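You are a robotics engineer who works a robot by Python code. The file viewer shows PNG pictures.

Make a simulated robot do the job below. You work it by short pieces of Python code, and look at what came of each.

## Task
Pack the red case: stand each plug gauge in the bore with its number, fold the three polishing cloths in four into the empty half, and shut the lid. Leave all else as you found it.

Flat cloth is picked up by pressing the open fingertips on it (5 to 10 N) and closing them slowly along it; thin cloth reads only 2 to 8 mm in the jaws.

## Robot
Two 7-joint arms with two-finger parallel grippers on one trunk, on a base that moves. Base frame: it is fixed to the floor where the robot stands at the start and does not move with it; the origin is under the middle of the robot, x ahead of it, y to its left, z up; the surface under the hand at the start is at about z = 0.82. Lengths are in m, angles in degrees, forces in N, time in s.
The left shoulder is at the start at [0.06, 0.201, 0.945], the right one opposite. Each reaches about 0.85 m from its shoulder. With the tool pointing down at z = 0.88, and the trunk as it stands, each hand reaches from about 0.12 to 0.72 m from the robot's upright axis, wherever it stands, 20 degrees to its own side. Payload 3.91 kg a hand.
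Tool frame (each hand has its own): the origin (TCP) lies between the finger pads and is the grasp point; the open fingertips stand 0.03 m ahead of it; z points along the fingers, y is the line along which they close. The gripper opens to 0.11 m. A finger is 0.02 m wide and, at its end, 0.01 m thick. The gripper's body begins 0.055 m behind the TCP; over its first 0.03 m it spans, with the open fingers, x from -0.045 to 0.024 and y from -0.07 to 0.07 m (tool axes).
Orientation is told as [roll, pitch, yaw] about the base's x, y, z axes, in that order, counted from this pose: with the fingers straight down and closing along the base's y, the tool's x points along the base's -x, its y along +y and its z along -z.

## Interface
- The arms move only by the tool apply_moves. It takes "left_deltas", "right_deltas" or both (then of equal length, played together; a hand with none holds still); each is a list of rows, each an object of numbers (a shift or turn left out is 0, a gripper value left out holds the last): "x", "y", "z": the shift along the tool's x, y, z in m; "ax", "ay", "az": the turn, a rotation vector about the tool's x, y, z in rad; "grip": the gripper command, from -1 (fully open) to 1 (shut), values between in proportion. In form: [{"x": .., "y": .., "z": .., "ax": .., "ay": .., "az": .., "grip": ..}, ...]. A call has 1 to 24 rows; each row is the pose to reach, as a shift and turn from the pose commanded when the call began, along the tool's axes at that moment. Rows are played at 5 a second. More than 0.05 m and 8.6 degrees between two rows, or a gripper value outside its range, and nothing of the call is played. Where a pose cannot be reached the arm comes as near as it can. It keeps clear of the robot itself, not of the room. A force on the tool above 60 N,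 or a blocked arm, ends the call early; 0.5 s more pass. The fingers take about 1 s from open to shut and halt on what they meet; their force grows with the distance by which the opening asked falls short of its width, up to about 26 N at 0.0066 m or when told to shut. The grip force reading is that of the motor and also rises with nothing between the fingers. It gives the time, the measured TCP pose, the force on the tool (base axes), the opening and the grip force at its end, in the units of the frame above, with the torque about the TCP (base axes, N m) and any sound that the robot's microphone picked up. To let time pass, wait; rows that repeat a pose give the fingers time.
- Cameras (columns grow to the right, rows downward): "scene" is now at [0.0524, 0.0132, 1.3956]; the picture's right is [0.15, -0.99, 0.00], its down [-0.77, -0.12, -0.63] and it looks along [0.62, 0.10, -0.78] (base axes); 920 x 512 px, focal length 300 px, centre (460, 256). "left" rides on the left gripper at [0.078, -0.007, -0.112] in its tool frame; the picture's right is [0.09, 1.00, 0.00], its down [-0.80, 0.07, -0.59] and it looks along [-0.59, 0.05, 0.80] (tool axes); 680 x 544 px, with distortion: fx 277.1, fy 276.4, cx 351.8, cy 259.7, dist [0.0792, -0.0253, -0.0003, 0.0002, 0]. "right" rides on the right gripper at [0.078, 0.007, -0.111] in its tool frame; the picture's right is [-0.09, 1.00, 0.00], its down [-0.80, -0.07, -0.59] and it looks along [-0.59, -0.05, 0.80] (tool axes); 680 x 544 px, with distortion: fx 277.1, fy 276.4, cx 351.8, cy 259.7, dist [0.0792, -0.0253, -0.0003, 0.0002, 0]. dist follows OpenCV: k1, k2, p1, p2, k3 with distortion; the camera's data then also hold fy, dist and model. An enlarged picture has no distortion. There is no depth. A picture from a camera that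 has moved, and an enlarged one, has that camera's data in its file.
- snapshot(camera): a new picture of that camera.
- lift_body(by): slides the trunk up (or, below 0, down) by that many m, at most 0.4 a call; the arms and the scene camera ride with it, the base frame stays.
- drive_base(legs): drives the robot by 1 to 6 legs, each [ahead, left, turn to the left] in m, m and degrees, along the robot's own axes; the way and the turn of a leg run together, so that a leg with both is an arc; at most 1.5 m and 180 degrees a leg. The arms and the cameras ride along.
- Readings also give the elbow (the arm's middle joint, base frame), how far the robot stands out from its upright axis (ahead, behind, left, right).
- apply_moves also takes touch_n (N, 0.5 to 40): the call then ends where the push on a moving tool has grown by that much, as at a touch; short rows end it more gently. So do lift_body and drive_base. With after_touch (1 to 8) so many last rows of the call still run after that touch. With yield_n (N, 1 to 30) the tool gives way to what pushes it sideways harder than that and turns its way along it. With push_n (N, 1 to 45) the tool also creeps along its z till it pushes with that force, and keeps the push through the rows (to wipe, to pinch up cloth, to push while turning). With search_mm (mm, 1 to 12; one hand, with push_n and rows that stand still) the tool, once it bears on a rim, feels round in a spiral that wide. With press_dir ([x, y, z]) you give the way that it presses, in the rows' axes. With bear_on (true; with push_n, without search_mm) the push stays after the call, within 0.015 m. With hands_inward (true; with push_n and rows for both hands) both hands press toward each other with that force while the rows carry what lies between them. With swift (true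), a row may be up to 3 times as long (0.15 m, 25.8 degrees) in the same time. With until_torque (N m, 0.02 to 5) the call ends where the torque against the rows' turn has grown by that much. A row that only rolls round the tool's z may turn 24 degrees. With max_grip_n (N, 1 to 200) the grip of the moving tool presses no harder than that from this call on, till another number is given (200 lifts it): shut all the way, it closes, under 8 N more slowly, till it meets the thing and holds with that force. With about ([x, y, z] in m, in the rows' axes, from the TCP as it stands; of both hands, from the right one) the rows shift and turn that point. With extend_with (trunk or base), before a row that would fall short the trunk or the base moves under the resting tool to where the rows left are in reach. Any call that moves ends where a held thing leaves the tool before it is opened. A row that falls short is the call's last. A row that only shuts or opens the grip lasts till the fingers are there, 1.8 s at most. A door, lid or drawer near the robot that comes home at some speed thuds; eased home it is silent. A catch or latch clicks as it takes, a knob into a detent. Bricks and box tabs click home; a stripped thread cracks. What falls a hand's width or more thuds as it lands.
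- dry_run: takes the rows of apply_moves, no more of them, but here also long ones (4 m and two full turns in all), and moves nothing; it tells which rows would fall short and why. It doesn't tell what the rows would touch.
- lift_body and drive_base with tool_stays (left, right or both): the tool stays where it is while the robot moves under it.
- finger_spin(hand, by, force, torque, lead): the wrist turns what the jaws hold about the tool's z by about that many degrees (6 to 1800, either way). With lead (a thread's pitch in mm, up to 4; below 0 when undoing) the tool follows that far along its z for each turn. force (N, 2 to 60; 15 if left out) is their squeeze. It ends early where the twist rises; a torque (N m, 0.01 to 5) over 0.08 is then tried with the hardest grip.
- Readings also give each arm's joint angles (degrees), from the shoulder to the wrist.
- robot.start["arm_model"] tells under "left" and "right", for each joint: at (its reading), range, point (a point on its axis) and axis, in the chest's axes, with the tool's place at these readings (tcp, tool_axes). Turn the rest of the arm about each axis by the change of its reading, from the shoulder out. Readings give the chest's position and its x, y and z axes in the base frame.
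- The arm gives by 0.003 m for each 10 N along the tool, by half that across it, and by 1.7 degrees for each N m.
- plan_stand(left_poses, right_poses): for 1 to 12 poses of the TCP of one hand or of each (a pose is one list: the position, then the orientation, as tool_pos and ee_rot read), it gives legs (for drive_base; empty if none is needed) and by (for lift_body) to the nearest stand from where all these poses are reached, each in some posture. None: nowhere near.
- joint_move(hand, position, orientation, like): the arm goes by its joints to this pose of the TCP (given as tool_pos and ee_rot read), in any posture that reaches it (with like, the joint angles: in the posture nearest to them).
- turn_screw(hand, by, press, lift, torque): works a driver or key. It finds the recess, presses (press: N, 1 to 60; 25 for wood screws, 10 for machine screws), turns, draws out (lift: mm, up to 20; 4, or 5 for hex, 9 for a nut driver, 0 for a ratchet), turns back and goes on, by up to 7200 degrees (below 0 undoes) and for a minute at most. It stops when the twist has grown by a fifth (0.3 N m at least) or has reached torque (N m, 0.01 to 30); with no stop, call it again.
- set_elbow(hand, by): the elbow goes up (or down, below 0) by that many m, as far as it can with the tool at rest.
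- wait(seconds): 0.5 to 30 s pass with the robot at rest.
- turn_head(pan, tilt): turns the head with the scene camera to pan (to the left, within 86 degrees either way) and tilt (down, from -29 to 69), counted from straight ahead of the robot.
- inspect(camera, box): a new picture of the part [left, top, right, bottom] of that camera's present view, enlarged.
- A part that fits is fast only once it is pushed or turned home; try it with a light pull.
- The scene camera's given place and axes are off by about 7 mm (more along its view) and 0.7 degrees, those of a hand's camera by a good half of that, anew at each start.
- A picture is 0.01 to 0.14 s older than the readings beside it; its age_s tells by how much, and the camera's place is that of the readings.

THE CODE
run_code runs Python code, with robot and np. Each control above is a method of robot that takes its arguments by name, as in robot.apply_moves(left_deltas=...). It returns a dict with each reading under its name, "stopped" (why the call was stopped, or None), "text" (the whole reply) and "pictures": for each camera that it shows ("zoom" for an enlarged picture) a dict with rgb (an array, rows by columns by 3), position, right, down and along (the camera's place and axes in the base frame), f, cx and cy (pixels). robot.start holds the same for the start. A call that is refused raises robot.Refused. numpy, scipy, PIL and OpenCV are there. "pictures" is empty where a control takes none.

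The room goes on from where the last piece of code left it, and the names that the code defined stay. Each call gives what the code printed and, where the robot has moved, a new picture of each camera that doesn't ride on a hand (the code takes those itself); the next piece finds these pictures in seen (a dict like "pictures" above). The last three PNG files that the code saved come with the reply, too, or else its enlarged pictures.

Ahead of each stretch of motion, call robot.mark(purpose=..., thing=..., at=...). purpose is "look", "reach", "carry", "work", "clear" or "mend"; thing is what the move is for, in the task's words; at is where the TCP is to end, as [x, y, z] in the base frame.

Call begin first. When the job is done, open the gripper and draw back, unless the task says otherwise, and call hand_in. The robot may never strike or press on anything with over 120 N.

Request:
begin()

```text
The code runs in /workdir/runs/start0.
time: 0.0
left_tool_pos: [0.4023, 0.2997, 0.9946]
left_ee_rot: [0.0, 0.0, 0.0]
left_ft_force: [0.0, 0.0, 0.0]
left_torque: [0.0, 0.0, 0.0]
left_width: 0.11
left_finger_force: 0.0
left_joint angles: [0.2, 5.9, -0.6, 95.7, -20.4, 78.8, 3.3]
left_elbow: [0.095, 0.317, 1.261]
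right_tool_pos: [0.4429, -0.0477, 0.9658]
right_ee_rot: [0.0, 0.1, 0.0]
right_ft_force: [0.0, 0.0, 0.0]
right_torque: [0.0, 0.0, 0.0]
right_width: 0.11
right_finger_force: 0.0
right_joint angles: [-18.1, 29.3, 17.3, 87.6, -25.5, 77.5, 42.6]
right_elbow: [0.217, -0.254, 1.239]
trunk travel left (down, up): [-0.389, 0.201]
robot x, y, heading: [-0.0009, -0.0009, 0.2]
stands out: [0.5, 0.29, 0.38, 0.33]
chest position: [0.0015, 0.0005, 0.9447]
chest axes: [[1.0, 0.0, -0.0016], [0.0, 1.0, -0.0005], [0.0016, 0.0005, 1.0]]
head pan, tilt: [8.8, 51.0]
at 0 s; pictures: scene
```

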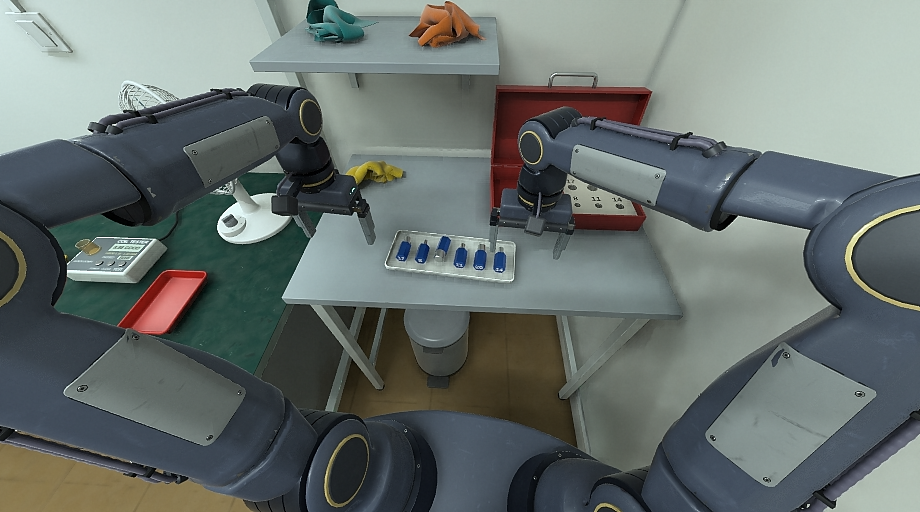

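```python
from PIL import Image
import json
print(robot.start.keys())
print({k:(v if k!='rgb' else v.shape) for k,v in robot.start['pictures']['scene'].items()})
def save(p,name):
    Image.fromarray(np.asarray(p['rgb']).astype(np.uint8)).save(name)
r=robot.inspect(camera='scene',box=[370,205,540,300]); save(r['pictures']['zoom'],'a.png'); print(r['text'])
print({k:(v if k!='rgb' else v.shape) for k,v in r['pictures']['zoom'].items()})
r=robot.snapshot(camera='left'); save(r['pictures']['left'],'b.png')
print({k:(v if k!='rgb' else v.shape) for k,v in r['pictures']['left'].items()})
r=robot.snapshot(camera='right'); save(r['pictures']['right'],'c.png')
print(robot.start['arm_model'])
```

```text
dict_keys(['stopped', 'text', 'time', 'left_tool_pos', 'left_ee_rot', 'left_ft_force', 'left_torque', 'left_width', 'left_finger_force', 'left_joint angles', 'left_elbow', 'right_tool_pos', 'right_ee_rot', 'right_ft_force', 'right_torque', 'right_width', 'right_finger_force', 'right_joint angles', 'right_elbow', 'trunk travel left (down, up)', 'robot x, y, heading', 'stands out', 'chest position', 'chest axes', 'head pan, tilt', 'pictures', 'arm_model'])
{'position': array([0.0524, 0.0132, 1.3956]), 'right': array([ 1.538e-01, -9.881e-01,  3.000e-04]), 'down': array([-0.7691, -0.1198, -0.6278]), 'along': array([ 0.6204,  0.0963, -0.7783]), 'f': 299.8, 'cx': 460.0, 'cy': 256.0, 'age_s': 0.024, 'rgb': (512, 920, 3)}
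5.39 times; it has an f, cx and cy of its own
{'position': array([0.0524, 0.0132, 1.3956]), 'right': array([ 1.538e-01, -9.881e-01,  3.000e-04]), 'down': array([-0.7691, -0.1198, -0.6278]), 'along': array([ 0.6204,  0.0963, -0.7783]), 'f': 1615.6, 'cx': 486.9, 'cy': 274.9, 'age_s': 0.024, 'rgb': (512, 920, 3)}
{'position': array([0.3245, 0.292 , 1.1064]), 'right': array([-8.790e-02,  9.961e-01,  1.000e-04]), 'down': array([0.8011, 0.0706, 0.5945]), 'along': array([ 0.5922,  0.0523, -0.8042]), 'f': 277.1, 'cx': 351.8, 'cy': 259.7, 'fy': 276.4, 'dist': array([ 0.0792, -0.0253, -0.0003,  0.0002,  0.    ]), 'model': 'radial', 'age_s': 0.054, 'rgb': (544, 680, 3)}
{'left': {'at': [0.17, 5.91, -0.56, 95.66, -20.41, 78.83, 3.31], 'range': [[-129.0, 129.0], [-84.0, 118.0], [-147.0, 147.0], [2.0, 152.0], [-164.0, 164.0], [-115.0, 115.0], [-172.0, 172.0]], 'point': [[0.0587, 0.1458, -0.1508], [0.0585, 0.2009, 0.0004], [0.0688, 0.2355, 0.0952], [0.0927, 0.3161, 0.3163], [0.1906, 0.3105, 0.2973], [0.3985, 0.2984, 0.2567], [0.3987, 0.2985, 0.1867]], 'axis': [[-0.0015, 0.3424, 0.9396], [-0.0024, 0.9395, -0.3424], [-0.1014, -0.3409, -0.9346], [-0.0122, 0.9398, -0.3415], [-0.98, 0.0567, 0.1911], [0.0579, 0.9983, 0.001], [-0.0028, -0.0008, 1.0]], 'slides': [False, False, False, False, False, False, False], 'tcp': [0.3991, 0.2986, 0.0517], 'tool_axes': [[-1.0, 0.0002, -0.0028], [0.0002, 1.0, 0.0008], [0.0028, 0.0008, -1.0]]}, 'right': {'at': [-18.05, 29.29, 17.28, 87.61, -25.51, 77.48, 42.6], 'range': [[-129.0, 129.0], [-84.0, 118.0], [-147.0, 147.0], [2.0, 152.0], [-164.0, 164.0], [-115.0, 115.0], [-172.0, 172.0]], 'point': [[0.0587, -0.1466, -0.1509], [0.0585, -0.2019, 0.0002], [0.1055, -0.2178, 0.0886], [0.2152, -0.255, 0.2949], [0.287, -0.189, 0.2734], [0.4395, -0.0488, 0.2277], [0.4396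, -0.0488, 0.1577]], 'axis': [[0.0015, 0.3434, -0.9392], [-0.3104, 0.893, 0.326], [0.4637, -0.1571, 0.872], [-0.5429, 0.7273, 0.4198], [0.7189, 0.6609, -0.2154], [-0.677, 0.736, -0.0009], [0.0016, 0.0003, -1.0]], 'slides': [False, False, False, False, False, False, False], 'tcp': [0.4398, -0.0487, 0.0227], 'tool_axes': [[-1.0, -0.0001, -0.0016], [-0.0001, 1.0, 0.0002], [0.0016, 0.0003, -1.0]]}}
at 0 s; pictures: a.png, b.png, c.png
```

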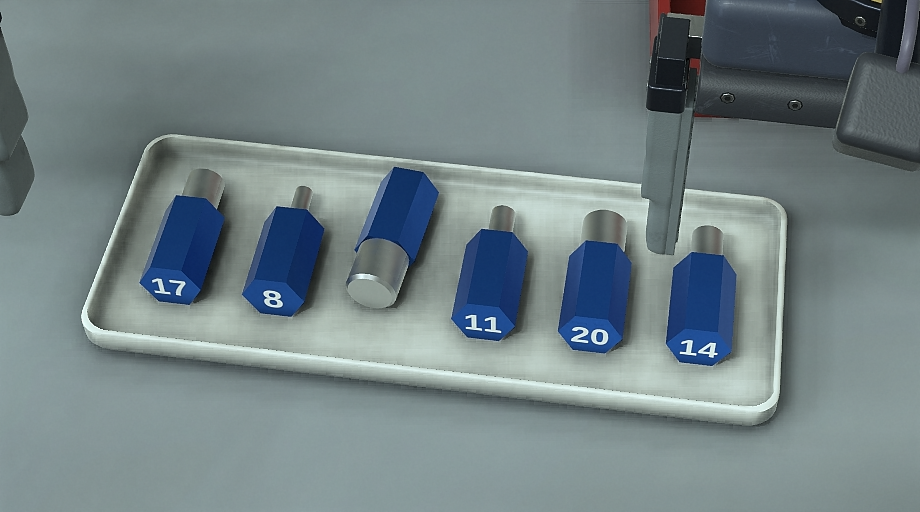

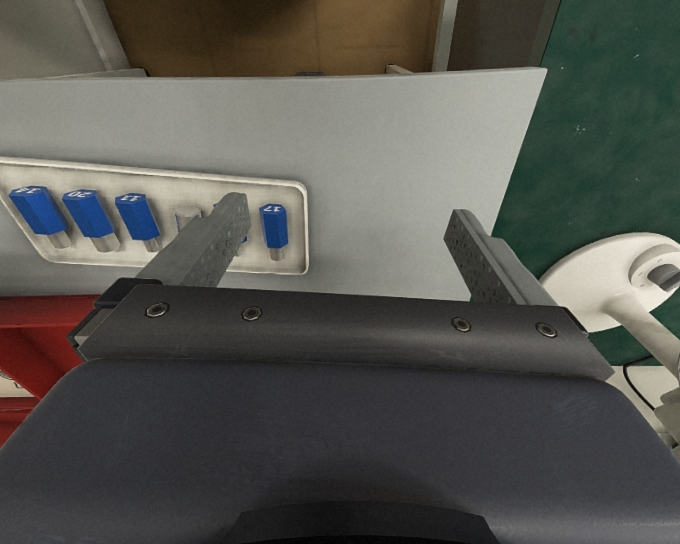

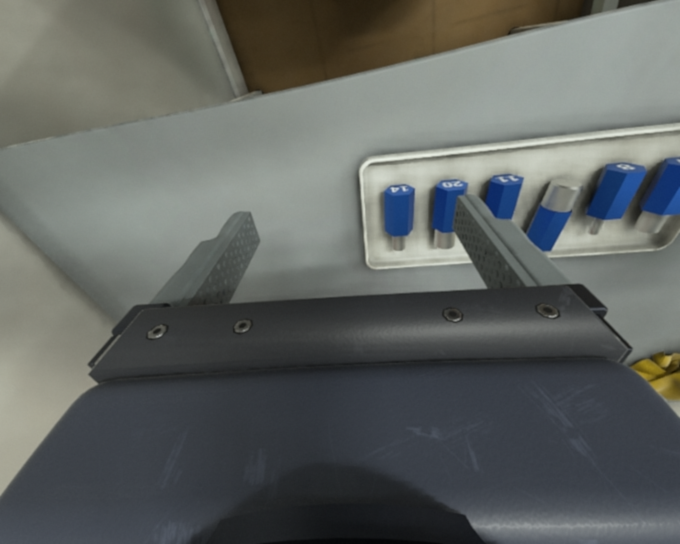

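```python
r=robot.inspect(camera='scene',box=[470,60,690,260]); save(r['pictures']['zoom'],'a.png'); print(r['text'])
r=robot.inspect(camera='scene',box=[240,0,520,100]); save(r['pictures']['zoom'],'b.png'); print(r['text'])
r=robot.inspect(camera='scene',box=[320,130,480,220]); save(r['pictures']['zoom'],'c.png'); print(r['text'])
```

```text
2.56 times; it has an f, cx and cy of its own
3.29 times; it has an f, cx and cy of its own
5.69 times; it has an f, cx and cy of its own
at 0 s; pictures: a.png, b.png, c.png
```

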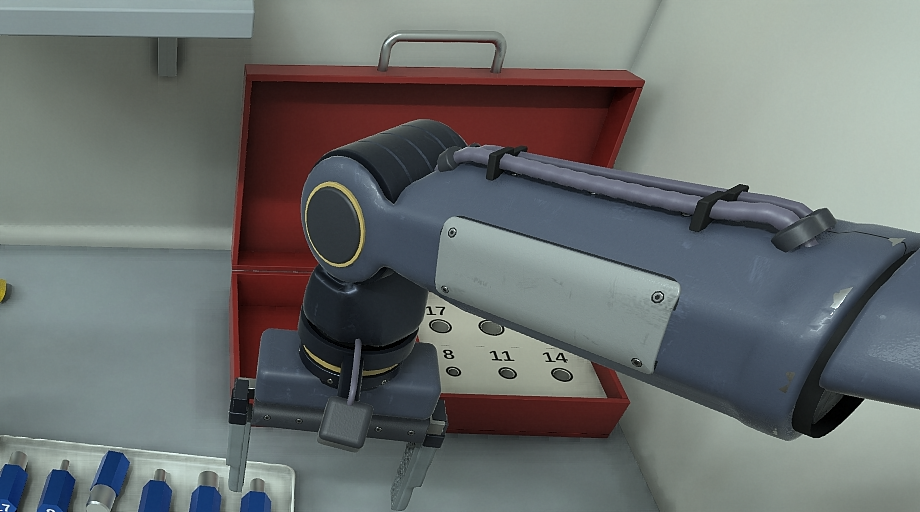

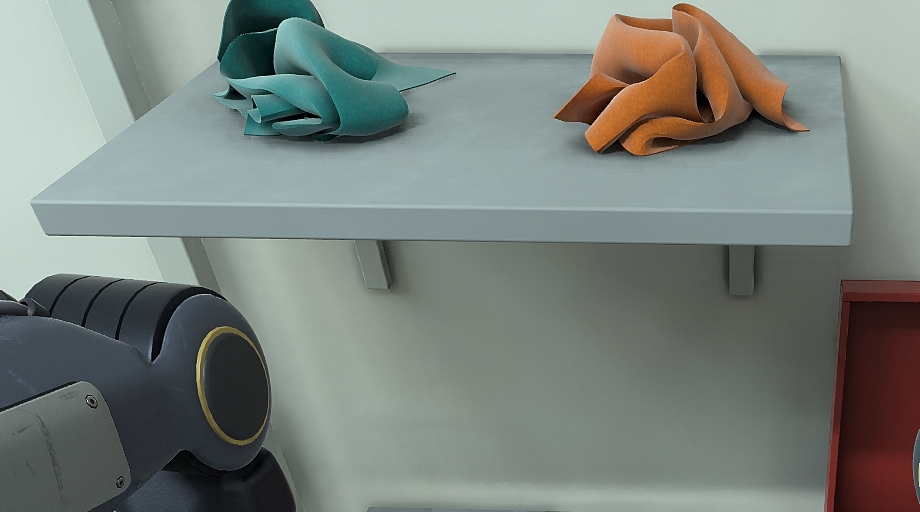

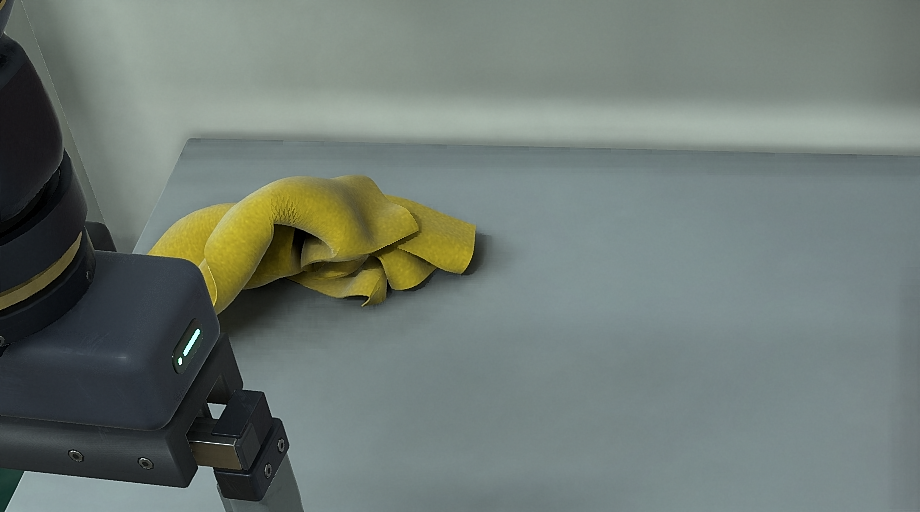

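```python
import cv2
from scipy.spatial.transform import Rotation as Rot
def ray(p,u,v):
    f=p['f']; fy=p.get('fy',f)
    if 'dist' in p:
        K=np.array([[f,0,p['cx']],[0,fy,p['cy']],[0,0,1.]])
        x,y=cv2.undistortPoints(np.array([[[u,v]]],float),K,np.array(p['dist'],float))[0,0]
    else:
        x=(u-p['cx'])/f; y=(v-p['cy'])/fy
    d=np.array(p['along'])+x*np.array(p['right'])+y*np.array(p['down'])
    return np.array(p['position'],float),d/np.linalg.norm(d)
def onz(p,u,v,z):
    o,d=ray(p,u,v); return o+d*(z-o[2])/d[2]
def proj(p,P):
    P=np.array(P,float); d=P-np.array(p['position'])
    x=d@np.array(p['right']); y=d@np.array(p['down']); z=d@np.array(p['along'])
    x/=z;y/=z
    if 'dist' in p:
        k1,k2,p1,p2,k3=p['dist']; r2=x*x+y*y; s=1+k1*r2+k2*r2*r2+k3*r2**3
        x,y=x*s+2*p1*x*y+p2*(r2+2*x*x), y*s+p1*(r2+2*y*y)+2*p2*x*y
    return np.array([p['cx']+p['f']*x,p['cy']+p.get('fy',p['f'])*y])
def tri(obs):
    A=np.zeros((3,3));b=np.zeros(3)
    for p,u,v in obs:
        o,d=ray(p,u,v); M=np.eye(3)-np.outer(d,d); A+=M;b+=M@o
    P=np.linalg.solve(A,b)
    return P,[np.round(proj(p,P)-[u,v],1) for p,u,v in obs]
np.set_printoptions(precision=4,suppress=True,linewidth=160)
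S0=robot.start['pictures']['scene']
L0=robot.snapshot(camera='left')['pictures']['left']; R0=robot.snapshot(camera='right')['pictures']['right']
for n,(u,v) in dict(tFL=(283,297),tFR=(682,314),tBL=(353,154),tBm=(490,157),trayFL=(385,265),trayFR=(514,281),trayBL=(398,230),trayBR=(516,242),caseFR=(640,231),caseFL=(491,226),yellow=(375,175)).items():
    print(n,onz(S0,u,v,0.82))
print(tri([(S0,283,297),(L0,547,68)]))
print(tri([(S0,682,314),(R0,3,148)]))
Z=robot.inspect(camera='scene',box=[370,205,540,300])['pictures']['zoom']
print('17',tri([(Z,168,287),(L0,273,208)]))
print('14',tri([(Z,699,348),(L0,29,190),(R0,400,189)]))
print('20',tri([(Z,589,336),(L0,81,194),(R0,451,185)]))
print('11',tri([(Z,482,324),(L0,130,197),(R0,506,180)]))
print('8',tri([(Z,272,299),(R0,626,168)]))
```

```text
tFL [0.335  0.4549 0.82  ]
tFR [ 0.4271 -0.4082  0.82  ]
tBL [0.8954 0.5123 0.82  ]
tBm [0.9494 0.0505 0.82  ]
trayFL [0.4559 0.2586 0.82  ]
trayFR [ 0.4571 -0.0503  0.82  ]
trayBL [0.5734 0.2605 0.82  ]
trayBR [ 0.5789 -0.0503  0.82  ]
caseFR [ 0.6685 -0.373   0.82  ]
caseFL [0.6262 0.0181 0.82  ]
yellow [0.7942 0.3997 0.82  ]
(array([0.3259, 0.4418, 0.8384]), [array([-0.5, -0. ]), array([-1.5,  0.4])])
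(array([ 0.4302, -0.4122,  0.7844]), [array([-7.7,  6.6]), array([-16.4,  15.9])])
17 (array([0.4646, 0.2201, 0.8387]), [array([-2.8,  5.7]), array([-0.9,  2.5])])
14 (array([ 0.4666, -0.0098,  0.8396]), [array([-9.4,  4.9]), array([-2.1,  1.2]), array([-3.1,  1.7])])
20 (array([0.467 , 0.0358, 0.8386]), [array([-5.9,  4.4]), array([-1.5,  1.6]), array([-1.8,  0.9])])
11 (array([0.4659, 0.0814, 0.8396]), [array([-4.4,  4.1]), array([-1.1,  2.4]), array([-1.3, -0.3])])
8 (array([0.4645, 0.1714, 0.8437]), [array([0.1, 0.4]), array([0.1, 0.2])])
at 0 s; pictures: 010_zoom.png
```

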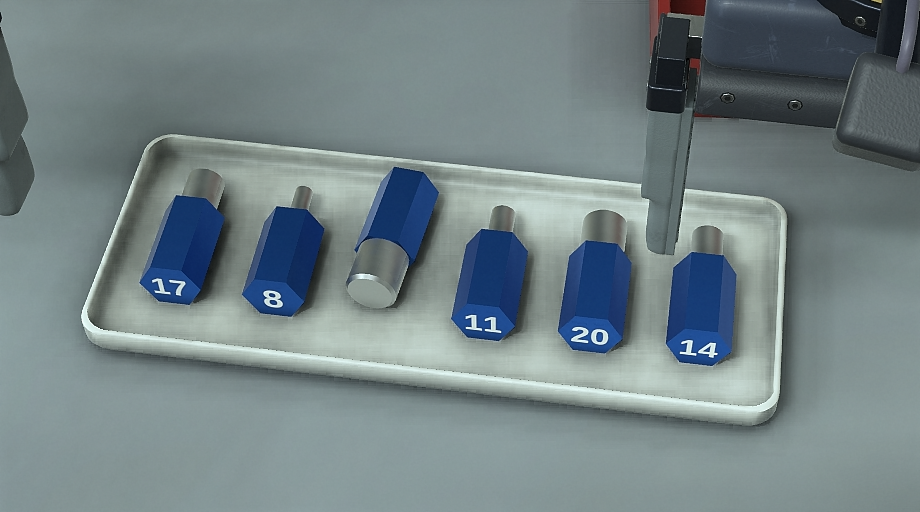

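```python
import time
from scipy.optimize import least_squares
R_DOWN=np.diag([-1.,1,-1])
def eul2R(e): return Rot.from_euler('xyz',e,degrees=True).as_matrix()@R_DOWN
def R2eul(R): return Rot.from_matrix(R@R_DOWN.T).as_euler('xyz',degrees=True)
ST=dict(robot.start)
def pose(h,s=None):
    s=s or ST
    return np.array(s[h+'_tool_pos'],float),eul2R(s[h+'_ee_rot'])
from PIL import ImageDraw
def overlay(p,pts,name,lines=(),scale=1):
    im=Image.fromarray(np.asarray(p['rgb']).astype(np.uint8))
    if scale!=1: im=im.resize((int(im.width*scale),int(im.height*scale)),Image.LANCZOS)
    d=ImageDraw.Draw(im)
    for P in pts:
        u,v=(proj(p,P))*scale; d.ellipse([u-2,v-2,u+2,v+2],outline=(255,0,255))
    for A,B in lines:
        a=proj(p,A)*scale;b=proj(p,B)*scale; d.line([a[0],a[1],b[0],b[1]],fill=(255,255,0))
    im.save(name)
def tips(h,w=0.11,s=None):
    t,R=pose(h,s); o=[]
    for sy in(-1,1):
        for x in(-.01,.01):
            for y in (w/2,w/2+.01):
                o.append(t+R@[x,sy*y,0.03])
    return o
zr=robot.inspect(camera='right',box=[190,150,530,320])['pictures']['zoom']
overlay(zr,tips('right'),'a.png')
zl=robot.inspect(camera='left',box=[180,150,520,320])['pictures']['zoom']
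overlay(zl,tips('left'),'b.png')
zs=robot.inspect(camera='scene',box=[460,180,620,270])['pictures']['zoom']
overlay(zs,tips('right'),'c.png')
print(robot.start['text'])
```

```text
time: 0.0
left_tool_pos: [0.4023, 0.2997, 0.9946]
left_ee_rot: [0.0, 0.0, 0.0]
left_ft_force: [0.0, 0.0, 0.0]
left_torque: [0.0, 0.0, 0.0]
left_width: 0.11
left_finger_force: 0.0
left_joint angles: [0.2, 5.9, -0.6, 95.7, -20.4, 78.8, 3.3]
left_elbow: [0.095, 0.317, 1.261]
right_tool_pos: [0.4429, -0.0477, 0.9658]
right_ee_rot: [0.0, 0.1, 0.0]
right_ft_force: [0.0, 0.0, 0.0]
right_torque: [0.0, 0.0, 0.0]
right_width: 0.11
right_finger_force: 0.0
right_joint angles: [-18.1, 29.3, 17.3, 87.6, -25.5, 77.5, 42.6]
right_elbow: [0.217, -0.254, 1.239]
trunk travel left (down, up): [-0.389, 0.201]
robot x, y, heading: [-0.0009, -0.0009, 0.2]
stands out: [0.5, 0.29, 0.38, 0.33]
chest position: [0.0015, 0.0005, 0.9447]
chest axes: [[1.0, 0.0, -0.0016], [0.0, 1.0, -0.0005], [0.0016, 0.0005, 1.0]]
head pan, tilt: [8.8, 51.0]
at 0 s; pictures: a.png, b.png, c.png
```

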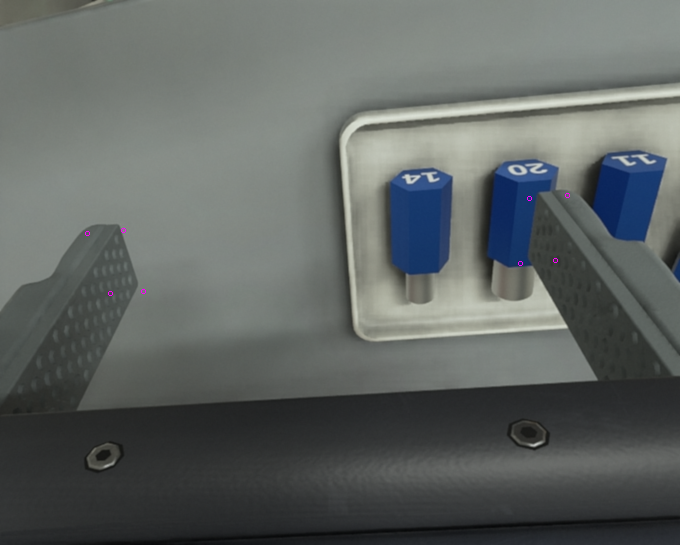

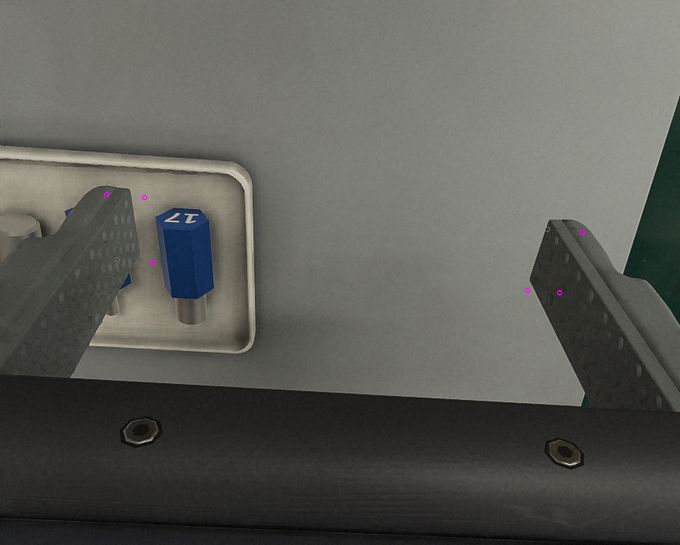

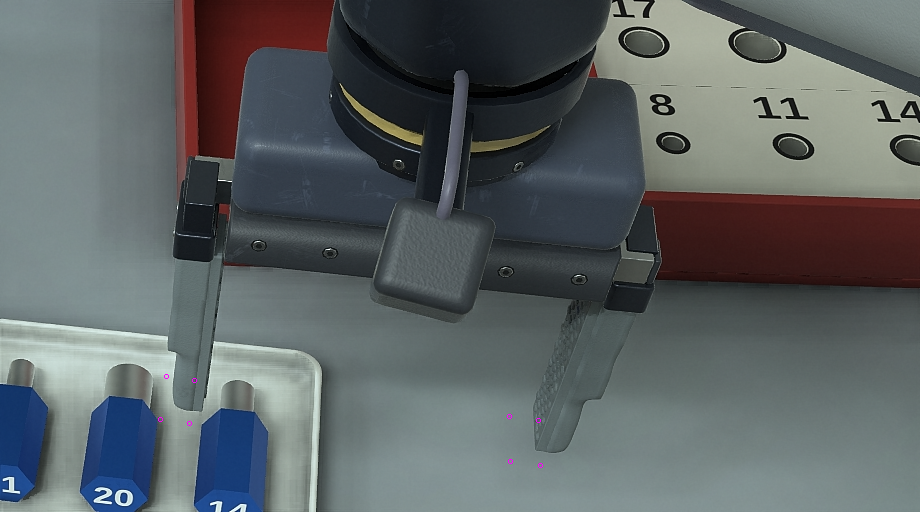

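```python
AM=robot.start['arm_model']
def chest(s=None):
    s=s or ST
    return np.array(s['chest position'],float),np.array(s['chest axes'],float).T
def fk(h,q,ch=None,full=False):
    m=AM[h]; c,C=ch or chest()
    R=np.eye(3);t=np.zeros(3);pts=[]
    for i in range(7):
        p=np.array(m['point'][i]);a=np.array(m['axis'][i]);a=a/np.linalg.norm(a)
        pts.append(c+C@(R@p+t))
        Ri=Rot.from_rotvec(a*np.radians(q[i]-m['at'][i])).as_matrix()
        t=R@(p-Ri@p)+t; R=R@Ri
    P=c+C@(R@np.array(m['tcp'])+t); RR=C@R@np.array(m['tool_axes']).T
    return (P,RR,np.array(pts)) if full else (P,RR)
def ik(h,P,R,q0,ch=None,w=0.0003,margin=4):
    rg=np.array(AM[h]['range']); lo=rg[:,0]+margin; hi=rg[:,1]-margin
    q0=np.clip(np.array(q0,float),lo+.01,hi-.01)
    def f(q):
        p,r=fk(h,q,ch)
        return np.r_[(p-P)*10,Rot.from_matrix(r@R.T).as_rotvec()*2,(q-q0)*w]
    s=least_squares(f,q0,bounds=(lo,hi))
    p,r=fk(h,s.x,ch)
    return s.x,np.linalg.norm(p-P),np.degrees(np.linalg.norm(Rot.from_matrix(r@R.T).as_rotvec()))
def mkR(z,x):
    z=np.array(z,float);z/=np.linalg.norm(z);x=np.array(x,float);x=x-z*(x@z);x/=np.linalg.norm(x)
    return np.c_[x,np.cross(z,x),z]
def Rz(a): return Rot.from_euler('z',a,degrees=True).as_matrix()
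def Ry(a): return Rot.from_euler('y',a,degrees=True).as_matrix()
def Rx(a): return Rot.from_euler('x',a,degrees=True).as_matrix()
print(fk('right',ST['right_joint angles'])[0], ST['right_tool_pos'])
Rpick=mkR([1,0,-1],[1,0,1]); Rins=mkR([1,0,-1],[-1,0,-1])
q0=np.array(ST['right_joint angles'])
for y in(-0.01,0.036,0.08,0.17,0.22):
    for j7 in(-150,150):
        q=q0.copy();q[6]=j7
        print(y,[np.round(a,3) for a in ik('right',np.array([0.475,y,0.852]),Rpick,q)])
for P in([0.68,-0.2,0.92],[0.69,-0.32,0.92],[0.75,-0.2,0.92],[0.76,-0.32,0.92]):
    for yaw in(0,-20,20):
        q,e,a=ik('right',np.array(P),Rz(yaw)@Rins,q0); print(P,yaw,np.round(q),round(e,4),round(a,1),fk('right',q,full=True)[2][3])
for z in (0.85,0.87,0.89):
    print(z,[onz(zs,u,v,z) for u,v in[(673,143),(793,146),(912,150),(644,42),(757,45)]])
```

```text
[ 0.4411 -0.0478  0.9669] [0.4429, -0.0477, 0.9658]
-0.01 [array([ -14.198,   41.05 ,   27.115,  118.066, -105.325,   53.747,  -64.894]), np.float64(0.0), np.float64(0.023)]
-0.01 [array([-44.46 ,  38.088, -10.077, 118.109,  80.675, -33.185, 121.688]), np.float64(0.0), np.float64(0.029)]
0.036 [array([ -23.684,   45.007,   22.842,  112.145, -100.567,   54.454,  -64.599]), np.float64(0.0), np.float64(0.021)]
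0.036 [array([-42.311,  42.462,  -0.743, 112.187,  86.106, -40.347, 117.904]), np.float64(0.0), np.float64(0.026)]
0.08 [array([-32.414,  48.822,  18.135, 105.587, -95.263,  54.049, -65.471]), np.float64(0.0), np.float64(0.02)]
0.08 [array([-95.71 ,  90.291, -81.148, 105.705,  81.223,  34.075, 168.   ]), np.float64(0.0), np.float64(0.13)]
0.17 [array([-49.539,  57.51 ,   5.989,  89.433, -80.22 ,  50.958, -71.683]), np.float64(0.0), np.float64(0.018)]
0.17 [array([-96.973,  97.661, -84.128,  97.289,  89.842,  39.529, 168.   ]), np.float64(0.012), np.float64(8.667)]
0.22 [array([-57.194,  63.539,  -0.528,  78.59 , -69.581,  50.144, -77.999]), np.float64(0.0), np.float64(0.016)]
0.22 [array([-96.204,  95.705, -79.96 ,  92.211,  89.896,  34.903, 168.   ]), np.float64(0.019), np.float64(13.551)]
[0.68, -0.2, 0.92] 0 [ -5.  38.   0.  82. -53.  23.  39.] 0.0 0.0 [ 0.2656 -0.2767  1.2023]
[0.68, -0.2, 0.92] -20 [-15.  41.  -7.  79. -65.  35.  71.] 0.0 0.0 [ 0.2766 -0.235   1.2022]
[0.68, -0.2, 0.92] 20 [ 17.  40.  27.  79. -39.  26.  -0.] 0.0 0.0 [ 0.2667 -0.3503  1.167 ]
[0.69, -0.32, 0.92] 0 [ 17.  37.  14.  76. -41.  24.  13.] 0.0 0.0 [ 0.2555 -0.3492  1.1775]
[0.69, -0.32, 0.92] -20 [ -2.  39.  -7.  76. -54.  28.  50.] 0.0 0.0 [ 0.2707 -0.2864  1.1951]
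[0.69, -0.32, 0.92] 20 [ 34.  43.  38.  69. -30.  34. -23.] 0.0 0.0 [ 0.2515 -0.4076  1.132 ]
[0.75, -0.2, 0.92] 0 [ -1.  49.   7.  62. -46.  31.  27.] 0.0 0.0 [ 0.3152 -0.2732  1.1545]
[0.75, -0.2, 0.92] -20 [-12.  53.  -5.  58. -54.  40.  56.] 0.0 0.0 [ 0.3235 -0.2202  1.1557]
[0.75, -0.2, 0.92] 20 [ 13.  52.  27.  58. -36.  35.  -8.] 0.0 0.0 [ 0.3177 -0.3301  1.1216]
[0.76, -0.32, 0.92] 0 [ 15.  50.  17.  54. -38.  34.   6.] 0.0 0.0 [ 0.3098 -0.3375  1.1273]
[0.76, -0.32, 0.92] -20 [  2.  51.  -1.  53. -47.  36.  39.] 0.0 0.0 [ 0.3218 -0.2828  1.1425]
[0.76, -0.32, 0.92] 20 [ 24.  55.  34.  45. -28.  44. -28.] 0.0 0.0 [ 0.3128 -0.3735  1.0888]
0.85 [array([ 0.7114, -0.2065,  0.85  ]), array([ 0.718 , -0.2627,  0.85  ]), array([ 0.7238, -0.3182,  0.85  ]), array([ 0.7869, -0.1988,  0.85  ]), array([ 0.7932, -0.2549,  0.85  ])]
0.87 [array([ 0.6872, -0.1985,  0.87  ]), array([ 0.6936, -0.2526,  0.87  ]), array([ 0.6992, -0.306 ,  0.87  ]), array([ 0.76  , -0.1911,  0.87  ]), array([ 0.7661, -0.2451,  0.87  ])]
0.89 [array([ 0.663 , -0.1904,  0.89  ]), array([ 0.6692, -0.2425,  0.89  ]), array([ 0.6745, -0.2939,  0.89  ]), array([ 0.733 , -0.1833,  0.89  ]), array([ 0.7389, -0.2352,  0.89  ])]
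at 0 s; pictures: none, as the robot has not moved
```

```python
from scipy.spatial.transform import Slerp
from scipy.interpolate import PchipInterpolator, CubicSpline
GRIP={'left':-1.0,'right':-1.0}
def g_of(w): return float(np.clip(1-2*w/0.11,-1,1))
def upd(r):
    for k,v in r.items():
        if k not in('pictures','text'): ST[k]=v
    return r
def rows_of(h,poses,base=None):
    t,R=base or pose(h); rows=[]
    for p in poses:
        d=R.T@(np.array(p[0])-t); a=Rot.from_matrix(R.T@p[1]).as_rotvec()
        row=dict(x=float(d[0]),y=float(d[1]),z=float(d[2]),ax=float(a[0]),ay=float(a[1]),az=float(a[2]))
        if len(p)>2 and p[2] is not None: row['grip']=g_of(p[2])
        rows.append(row)
    return rows
def brief(r,hs):
    s='t=%.1f stop=%s'%(r['time'],r['stopped'])
    for h in hs:
        s+='\n  %s p=%s e=%s F=%s w=%.4f gf=%.1f q=%s'%(h,r[h+'_tool_pos'],r[h+'_ee_rot'],r[h+'_ft_force'],r[h+'_width'],r[h+'_finger_force'],np.round(r[h+'_joint angles']).astype(int).tolist())
    known=('time:','left_','right_','trunk travel','robot x','stands out','chest ','head pan')
    ex=[l for l in r['text'].split('\n') if not l.startswith(known)]
    if ex: s+='\n  '+' | '.join(ex)
    print(s)
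def play(left=None,right=None,quiet=False,**kw):
    n=max(len(left or []),len(right or [])); hs=[h for h,v in(('left',left),('right',right)) if v]
    L={'left':left,'right':right}
    for h in hs: L[h]=list(L[h])+[L[h][-1]]*(n-len(L[h]))
    nch=int(np.ceil(n/24)); cuts=np.linspace(0,n,nch+1).round().astype(int); base={h:None for h in hs}
    for i in range(nch):
        a,b=cuts[i],cuts[i+1]
        args={h+'_deltas':rows_of(h,L[h][a:b],base[h]) for h in hs}
        r=upd(robot.apply_moves(**args,**kw))
        if r['stopped']: break
    if not quiet: brief(r,hs)
    return r
def sample(fn,vmax=0.045,amax=8.3,n=None,ease=True,nmin=2):
    """fn(s)->(p,R[,w]); rows evenly in effort, with soft start and end"""
    ss=np.linspace(0,1,201); ps=[fn(s) for s in ss]
    c=[0]
    for a,b in zip(ps[:-1],ps[1:]):
        c.append(c[-1]+max(np.linalg.norm(np.array(b[0])-a[0])/vmax,np.degrees(Rot.from_matrix(a[1].T@b[1]).magnitude())/amax,1e-9))
    c=np.array(c); T=c[-1]
    def wts(n):
        w=np.ones(n)
        if ease and n>=3: w[0]=.6;w[-1]=.45
        return w
    if n is None:
        n=nmin
        while wts(n).sum()<T: n+=1
    w=np.cumsum(wts(n)); w=w/w[-1]*T
    return [fn(float(np.interp(x,c,ss))) for x in w]
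def slerp(Ra,Rb,s): return Ra@Rot.from_rotvec(Rot.from_matrix(Ra.T@Rb).as_rotvec()*s).as_matrix()
def sm(s,a=0,b=1):
    x=np.clip((s-a)/(b-a),0,1); return x*x*(3-2*x)
def lin(s,a=0,b=1): return float(np.clip((s-a)/(b-a),0,1))
def curve(pts):
    pts=np.array(pts,float); d=np.r_[0,np.cumsum(np.linalg.norm(np.diff(pts,axis=0),axis=1)+1e-6)]; d/=d[-1]
    f=PchipInterpolator(d,pts); return lambda s:f(s)
def line(h,P,R=None,w=None,via=(),w0=None,**kw):
    t,R0_=pose(h); R=R0_ if R is None else R; c=curve([t,*via,P])
    w0=ST[h+'_width'] if w0 is None else w0
    return sample(lambda s:(c(s),slerp(R0_,R,s),None if w is None else w0+(w-w0)*lin(s,0,.7)),**kw)
def check(h,poses,ch=None,q=None,show=False):
    q=np.array(ST[h+'_joint angles'] if q is None else q,float); worst=0;wa=0;mx=0
    for p in poses:
        q2,e,a=ik(h,np.array(p[0]),p[1],q,ch,w=0.001); mx=max(mx,np.abs(q2-q).max()); q=q2; worst=max(worst,e);wa=max(wa,a)
        if show: print(np.round(p[0],3),np.round(q),round(e,4),round(a,1))
    print('check',h,'n',len(poses),'err %.4f %.1f maxstep %.0f'%(worst,wa,mx),np.round(q)); return q
def dry(**k):
    r=robot.dry_run(**{h+'_deltas':rows_of(h,v[:24]) for h,v in k.items()}); print('dry:',r['text'][:900])
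PICS={}
def snap(cam,name=None,box=None,file=None):
    r=robot.snapshot(camera=cam) if box is None else robot.inspect(camera=cam,box=[int(b) for b in box])
    p=r['pictures'][cam if box is None else 'zoom']; p=dict(p); p['cam']=cam
    if cam!='scene': p['hand']=pose(cam)
    if name: PICS[name]=p
    if file: save(p,file)
    return p
for n,p,c in(('S0',S0,'scene'),('L0',L0,'left'),('R0',R0,'right'),('Z0',Z,'scene'),('zr0',zr,'right'),('zl0',zl,'left'),('zs0',zs,'scene')):
    p=dict(p);p['cam']=c
    if c!='scene': p['hand']=pose(c)
    PICS[n]=p
snap('scene','Zcase0',[470,60,690,260]);snap('scene','Zshelf0',[240,0,520,100]);snap('scene','Zyel0',[320,130,480,220])
t0,R0_=pose('right'); P=np.array([0.472,0.036,0.915])
path=sample(lambda s:(t0+(P-t0)*np.array([sm(s),sm(s),sm(s,.3,1)]),Ry(-45*s)@Rz(180*s)@R_DOWN,0.11+(0.038-0.11)*lin(s,0,.6)),amax=8.4)
check('right',path); dry(right=path)
```

```text
check right n 24 err 0.0000 0.0 maxstep 6 [-23.  37.  27. 110. -90.  57. -76.]
dry: every row is in reach
at 0 s; pictures: scene, 014_zoom.png, 015_zoom.png, 016_zoom.png
```

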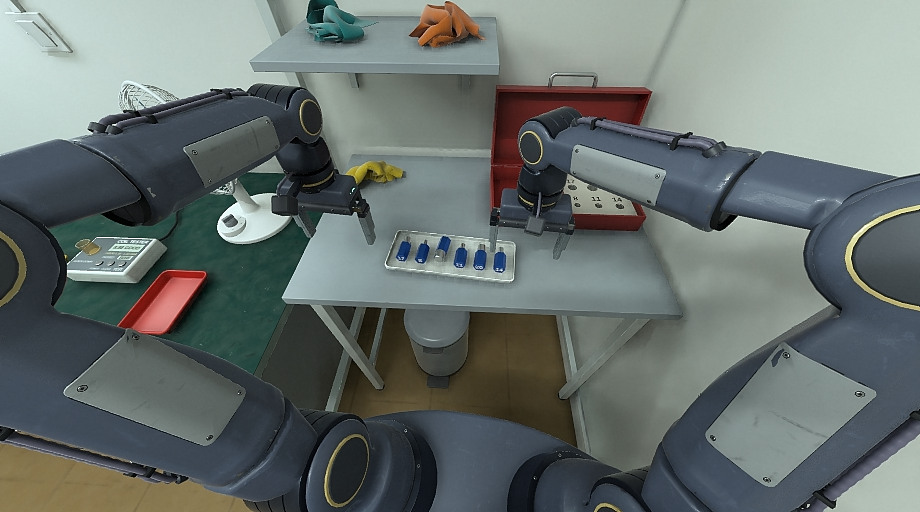

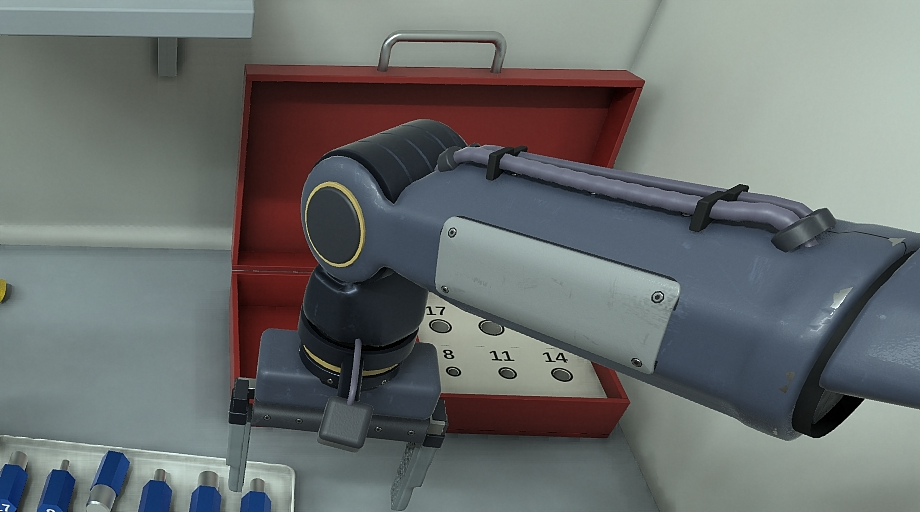

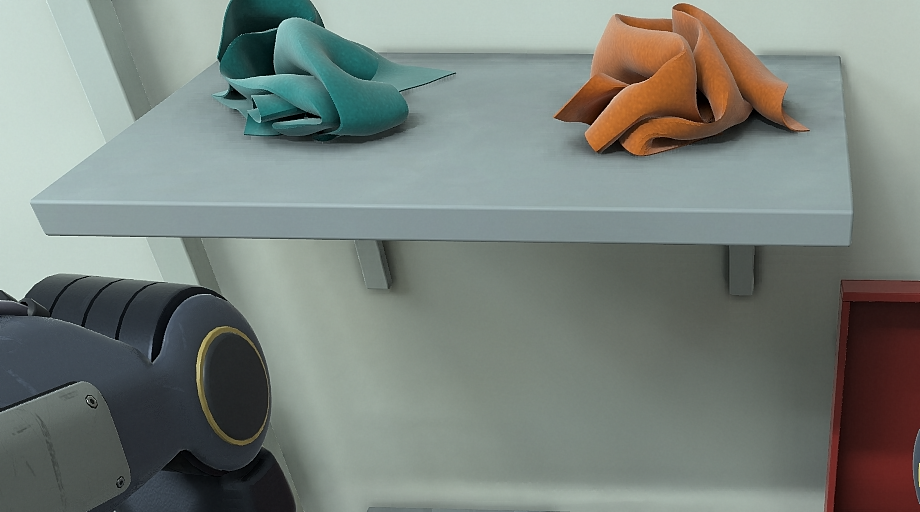

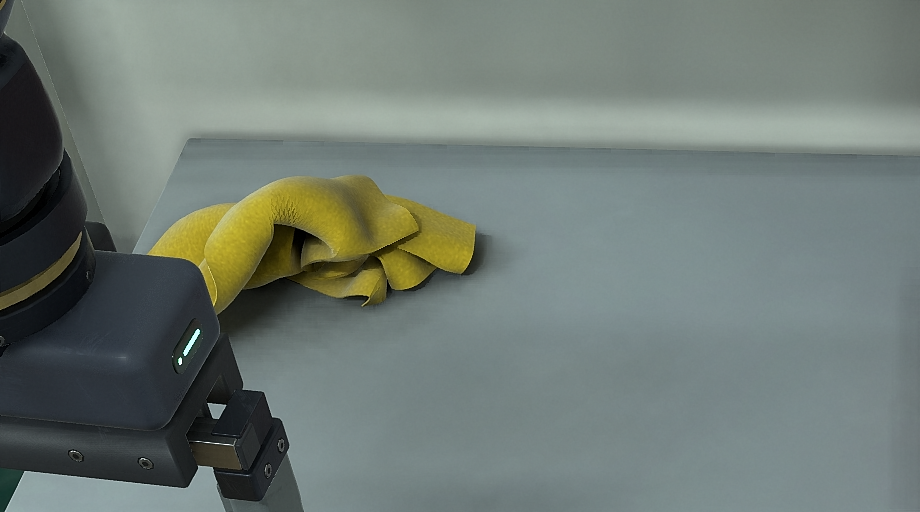

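```python
robot.mark(purpose='reach',thing='plug gauge 20',at=[0.472,0.036,0.857])
r=play(right=path)
snap('right','R1',file='a.png'); snap('scene','Zcase1',[480,140,660,240],file='b.png'); snap('left','L1',file='c.png'); snap('scene','S1')
```

```text
t=5.7 stop=None
  right p=[0.4717, 0.0357, 0.9153] e=[-0.3, 44.8, 179.8] F=[-0.3, 1.0, 1.0] w=0.0391 gf=0.0 q=[-24, 37, 27, 110, -89, 56, -76]
  right joints allow a turn about the tool's z of: [250.0, -90.0]
at 6 s; pictures: scene, a.png, b.png, c.png
```

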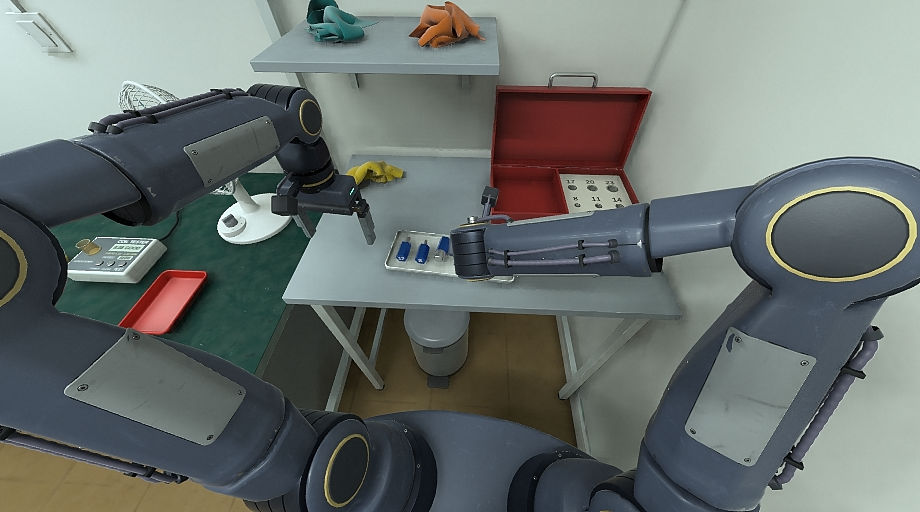

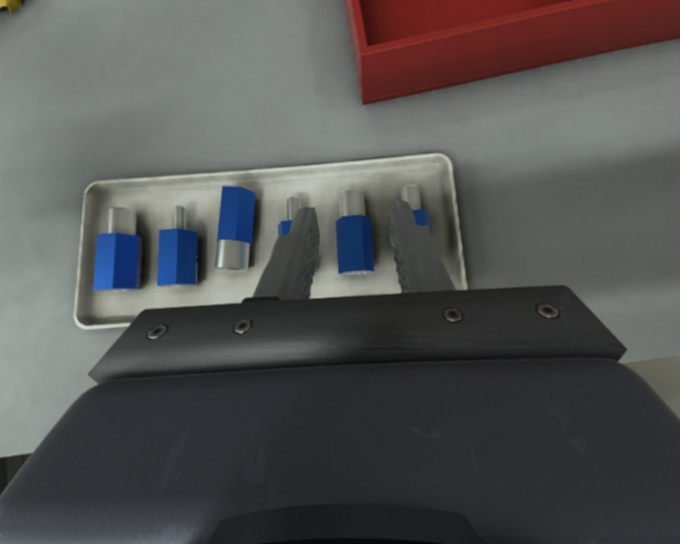

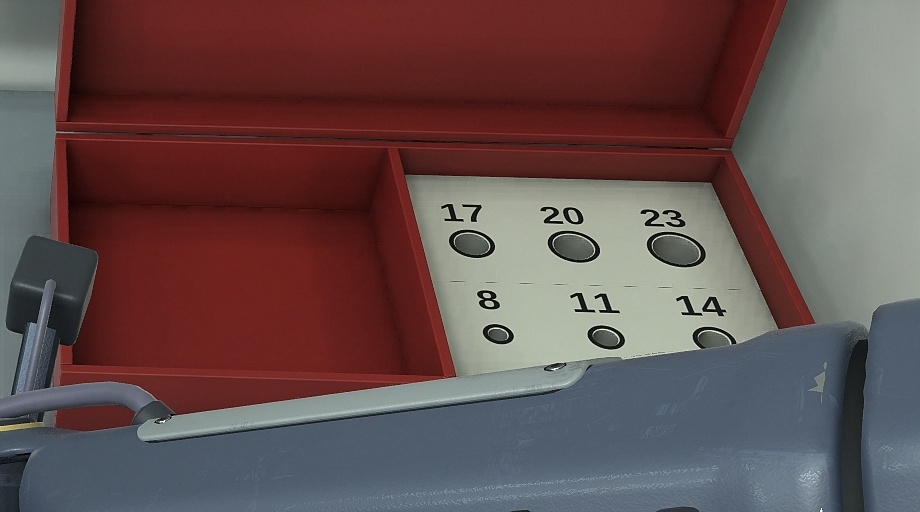

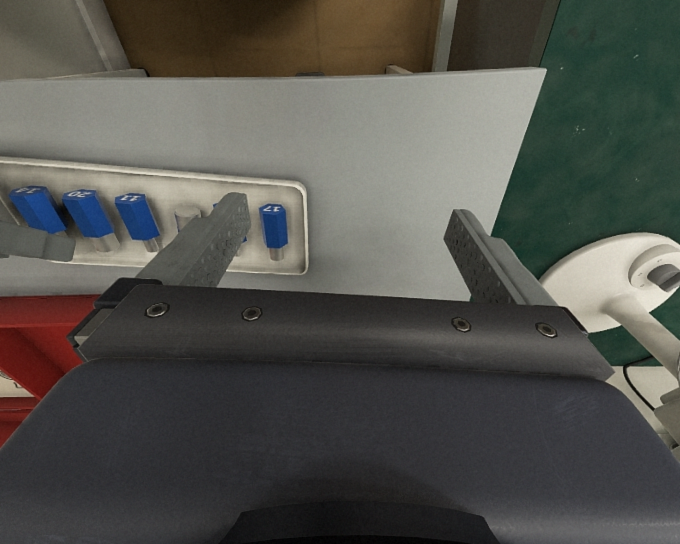

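```python
snap('right','zr1a',[270,160,450,304],file='a.png'); snap('right','zr1b',[80,160,260,304],file='b.png'); snap('left','zl1',[0,150,300,300],file='c.png')
for n in('zr1a','zr1b','zl1'): print({k:v for k,v in PICS[n].items() if k in('f','cx','cy','position','along')})
```

```text
{'position': array([0.449 , 0.0278, 1.0487]), 'along': array([ 0.1473,  0.0565, -0.9875]), 'f': 1054.7, 'cx': 309.5, 'cy': 376.6}
{'position': array([0.449 , 0.0278, 1.0487]), 'along': array([ 0.1473,  0.0565, -0.9875]), 'f': 1062.5, 'cx': 1009.5, 'cy': 376.6}
{'position': array([0.3245, 0.2925, 1.1065]), 'along': array([ 0.5912,  0.0519, -0.8049]), 'f': 671.7, 'cx': 803.8, 'cy': 355.2}
at 6 s; pictures: a.png, b.png, c.png
```

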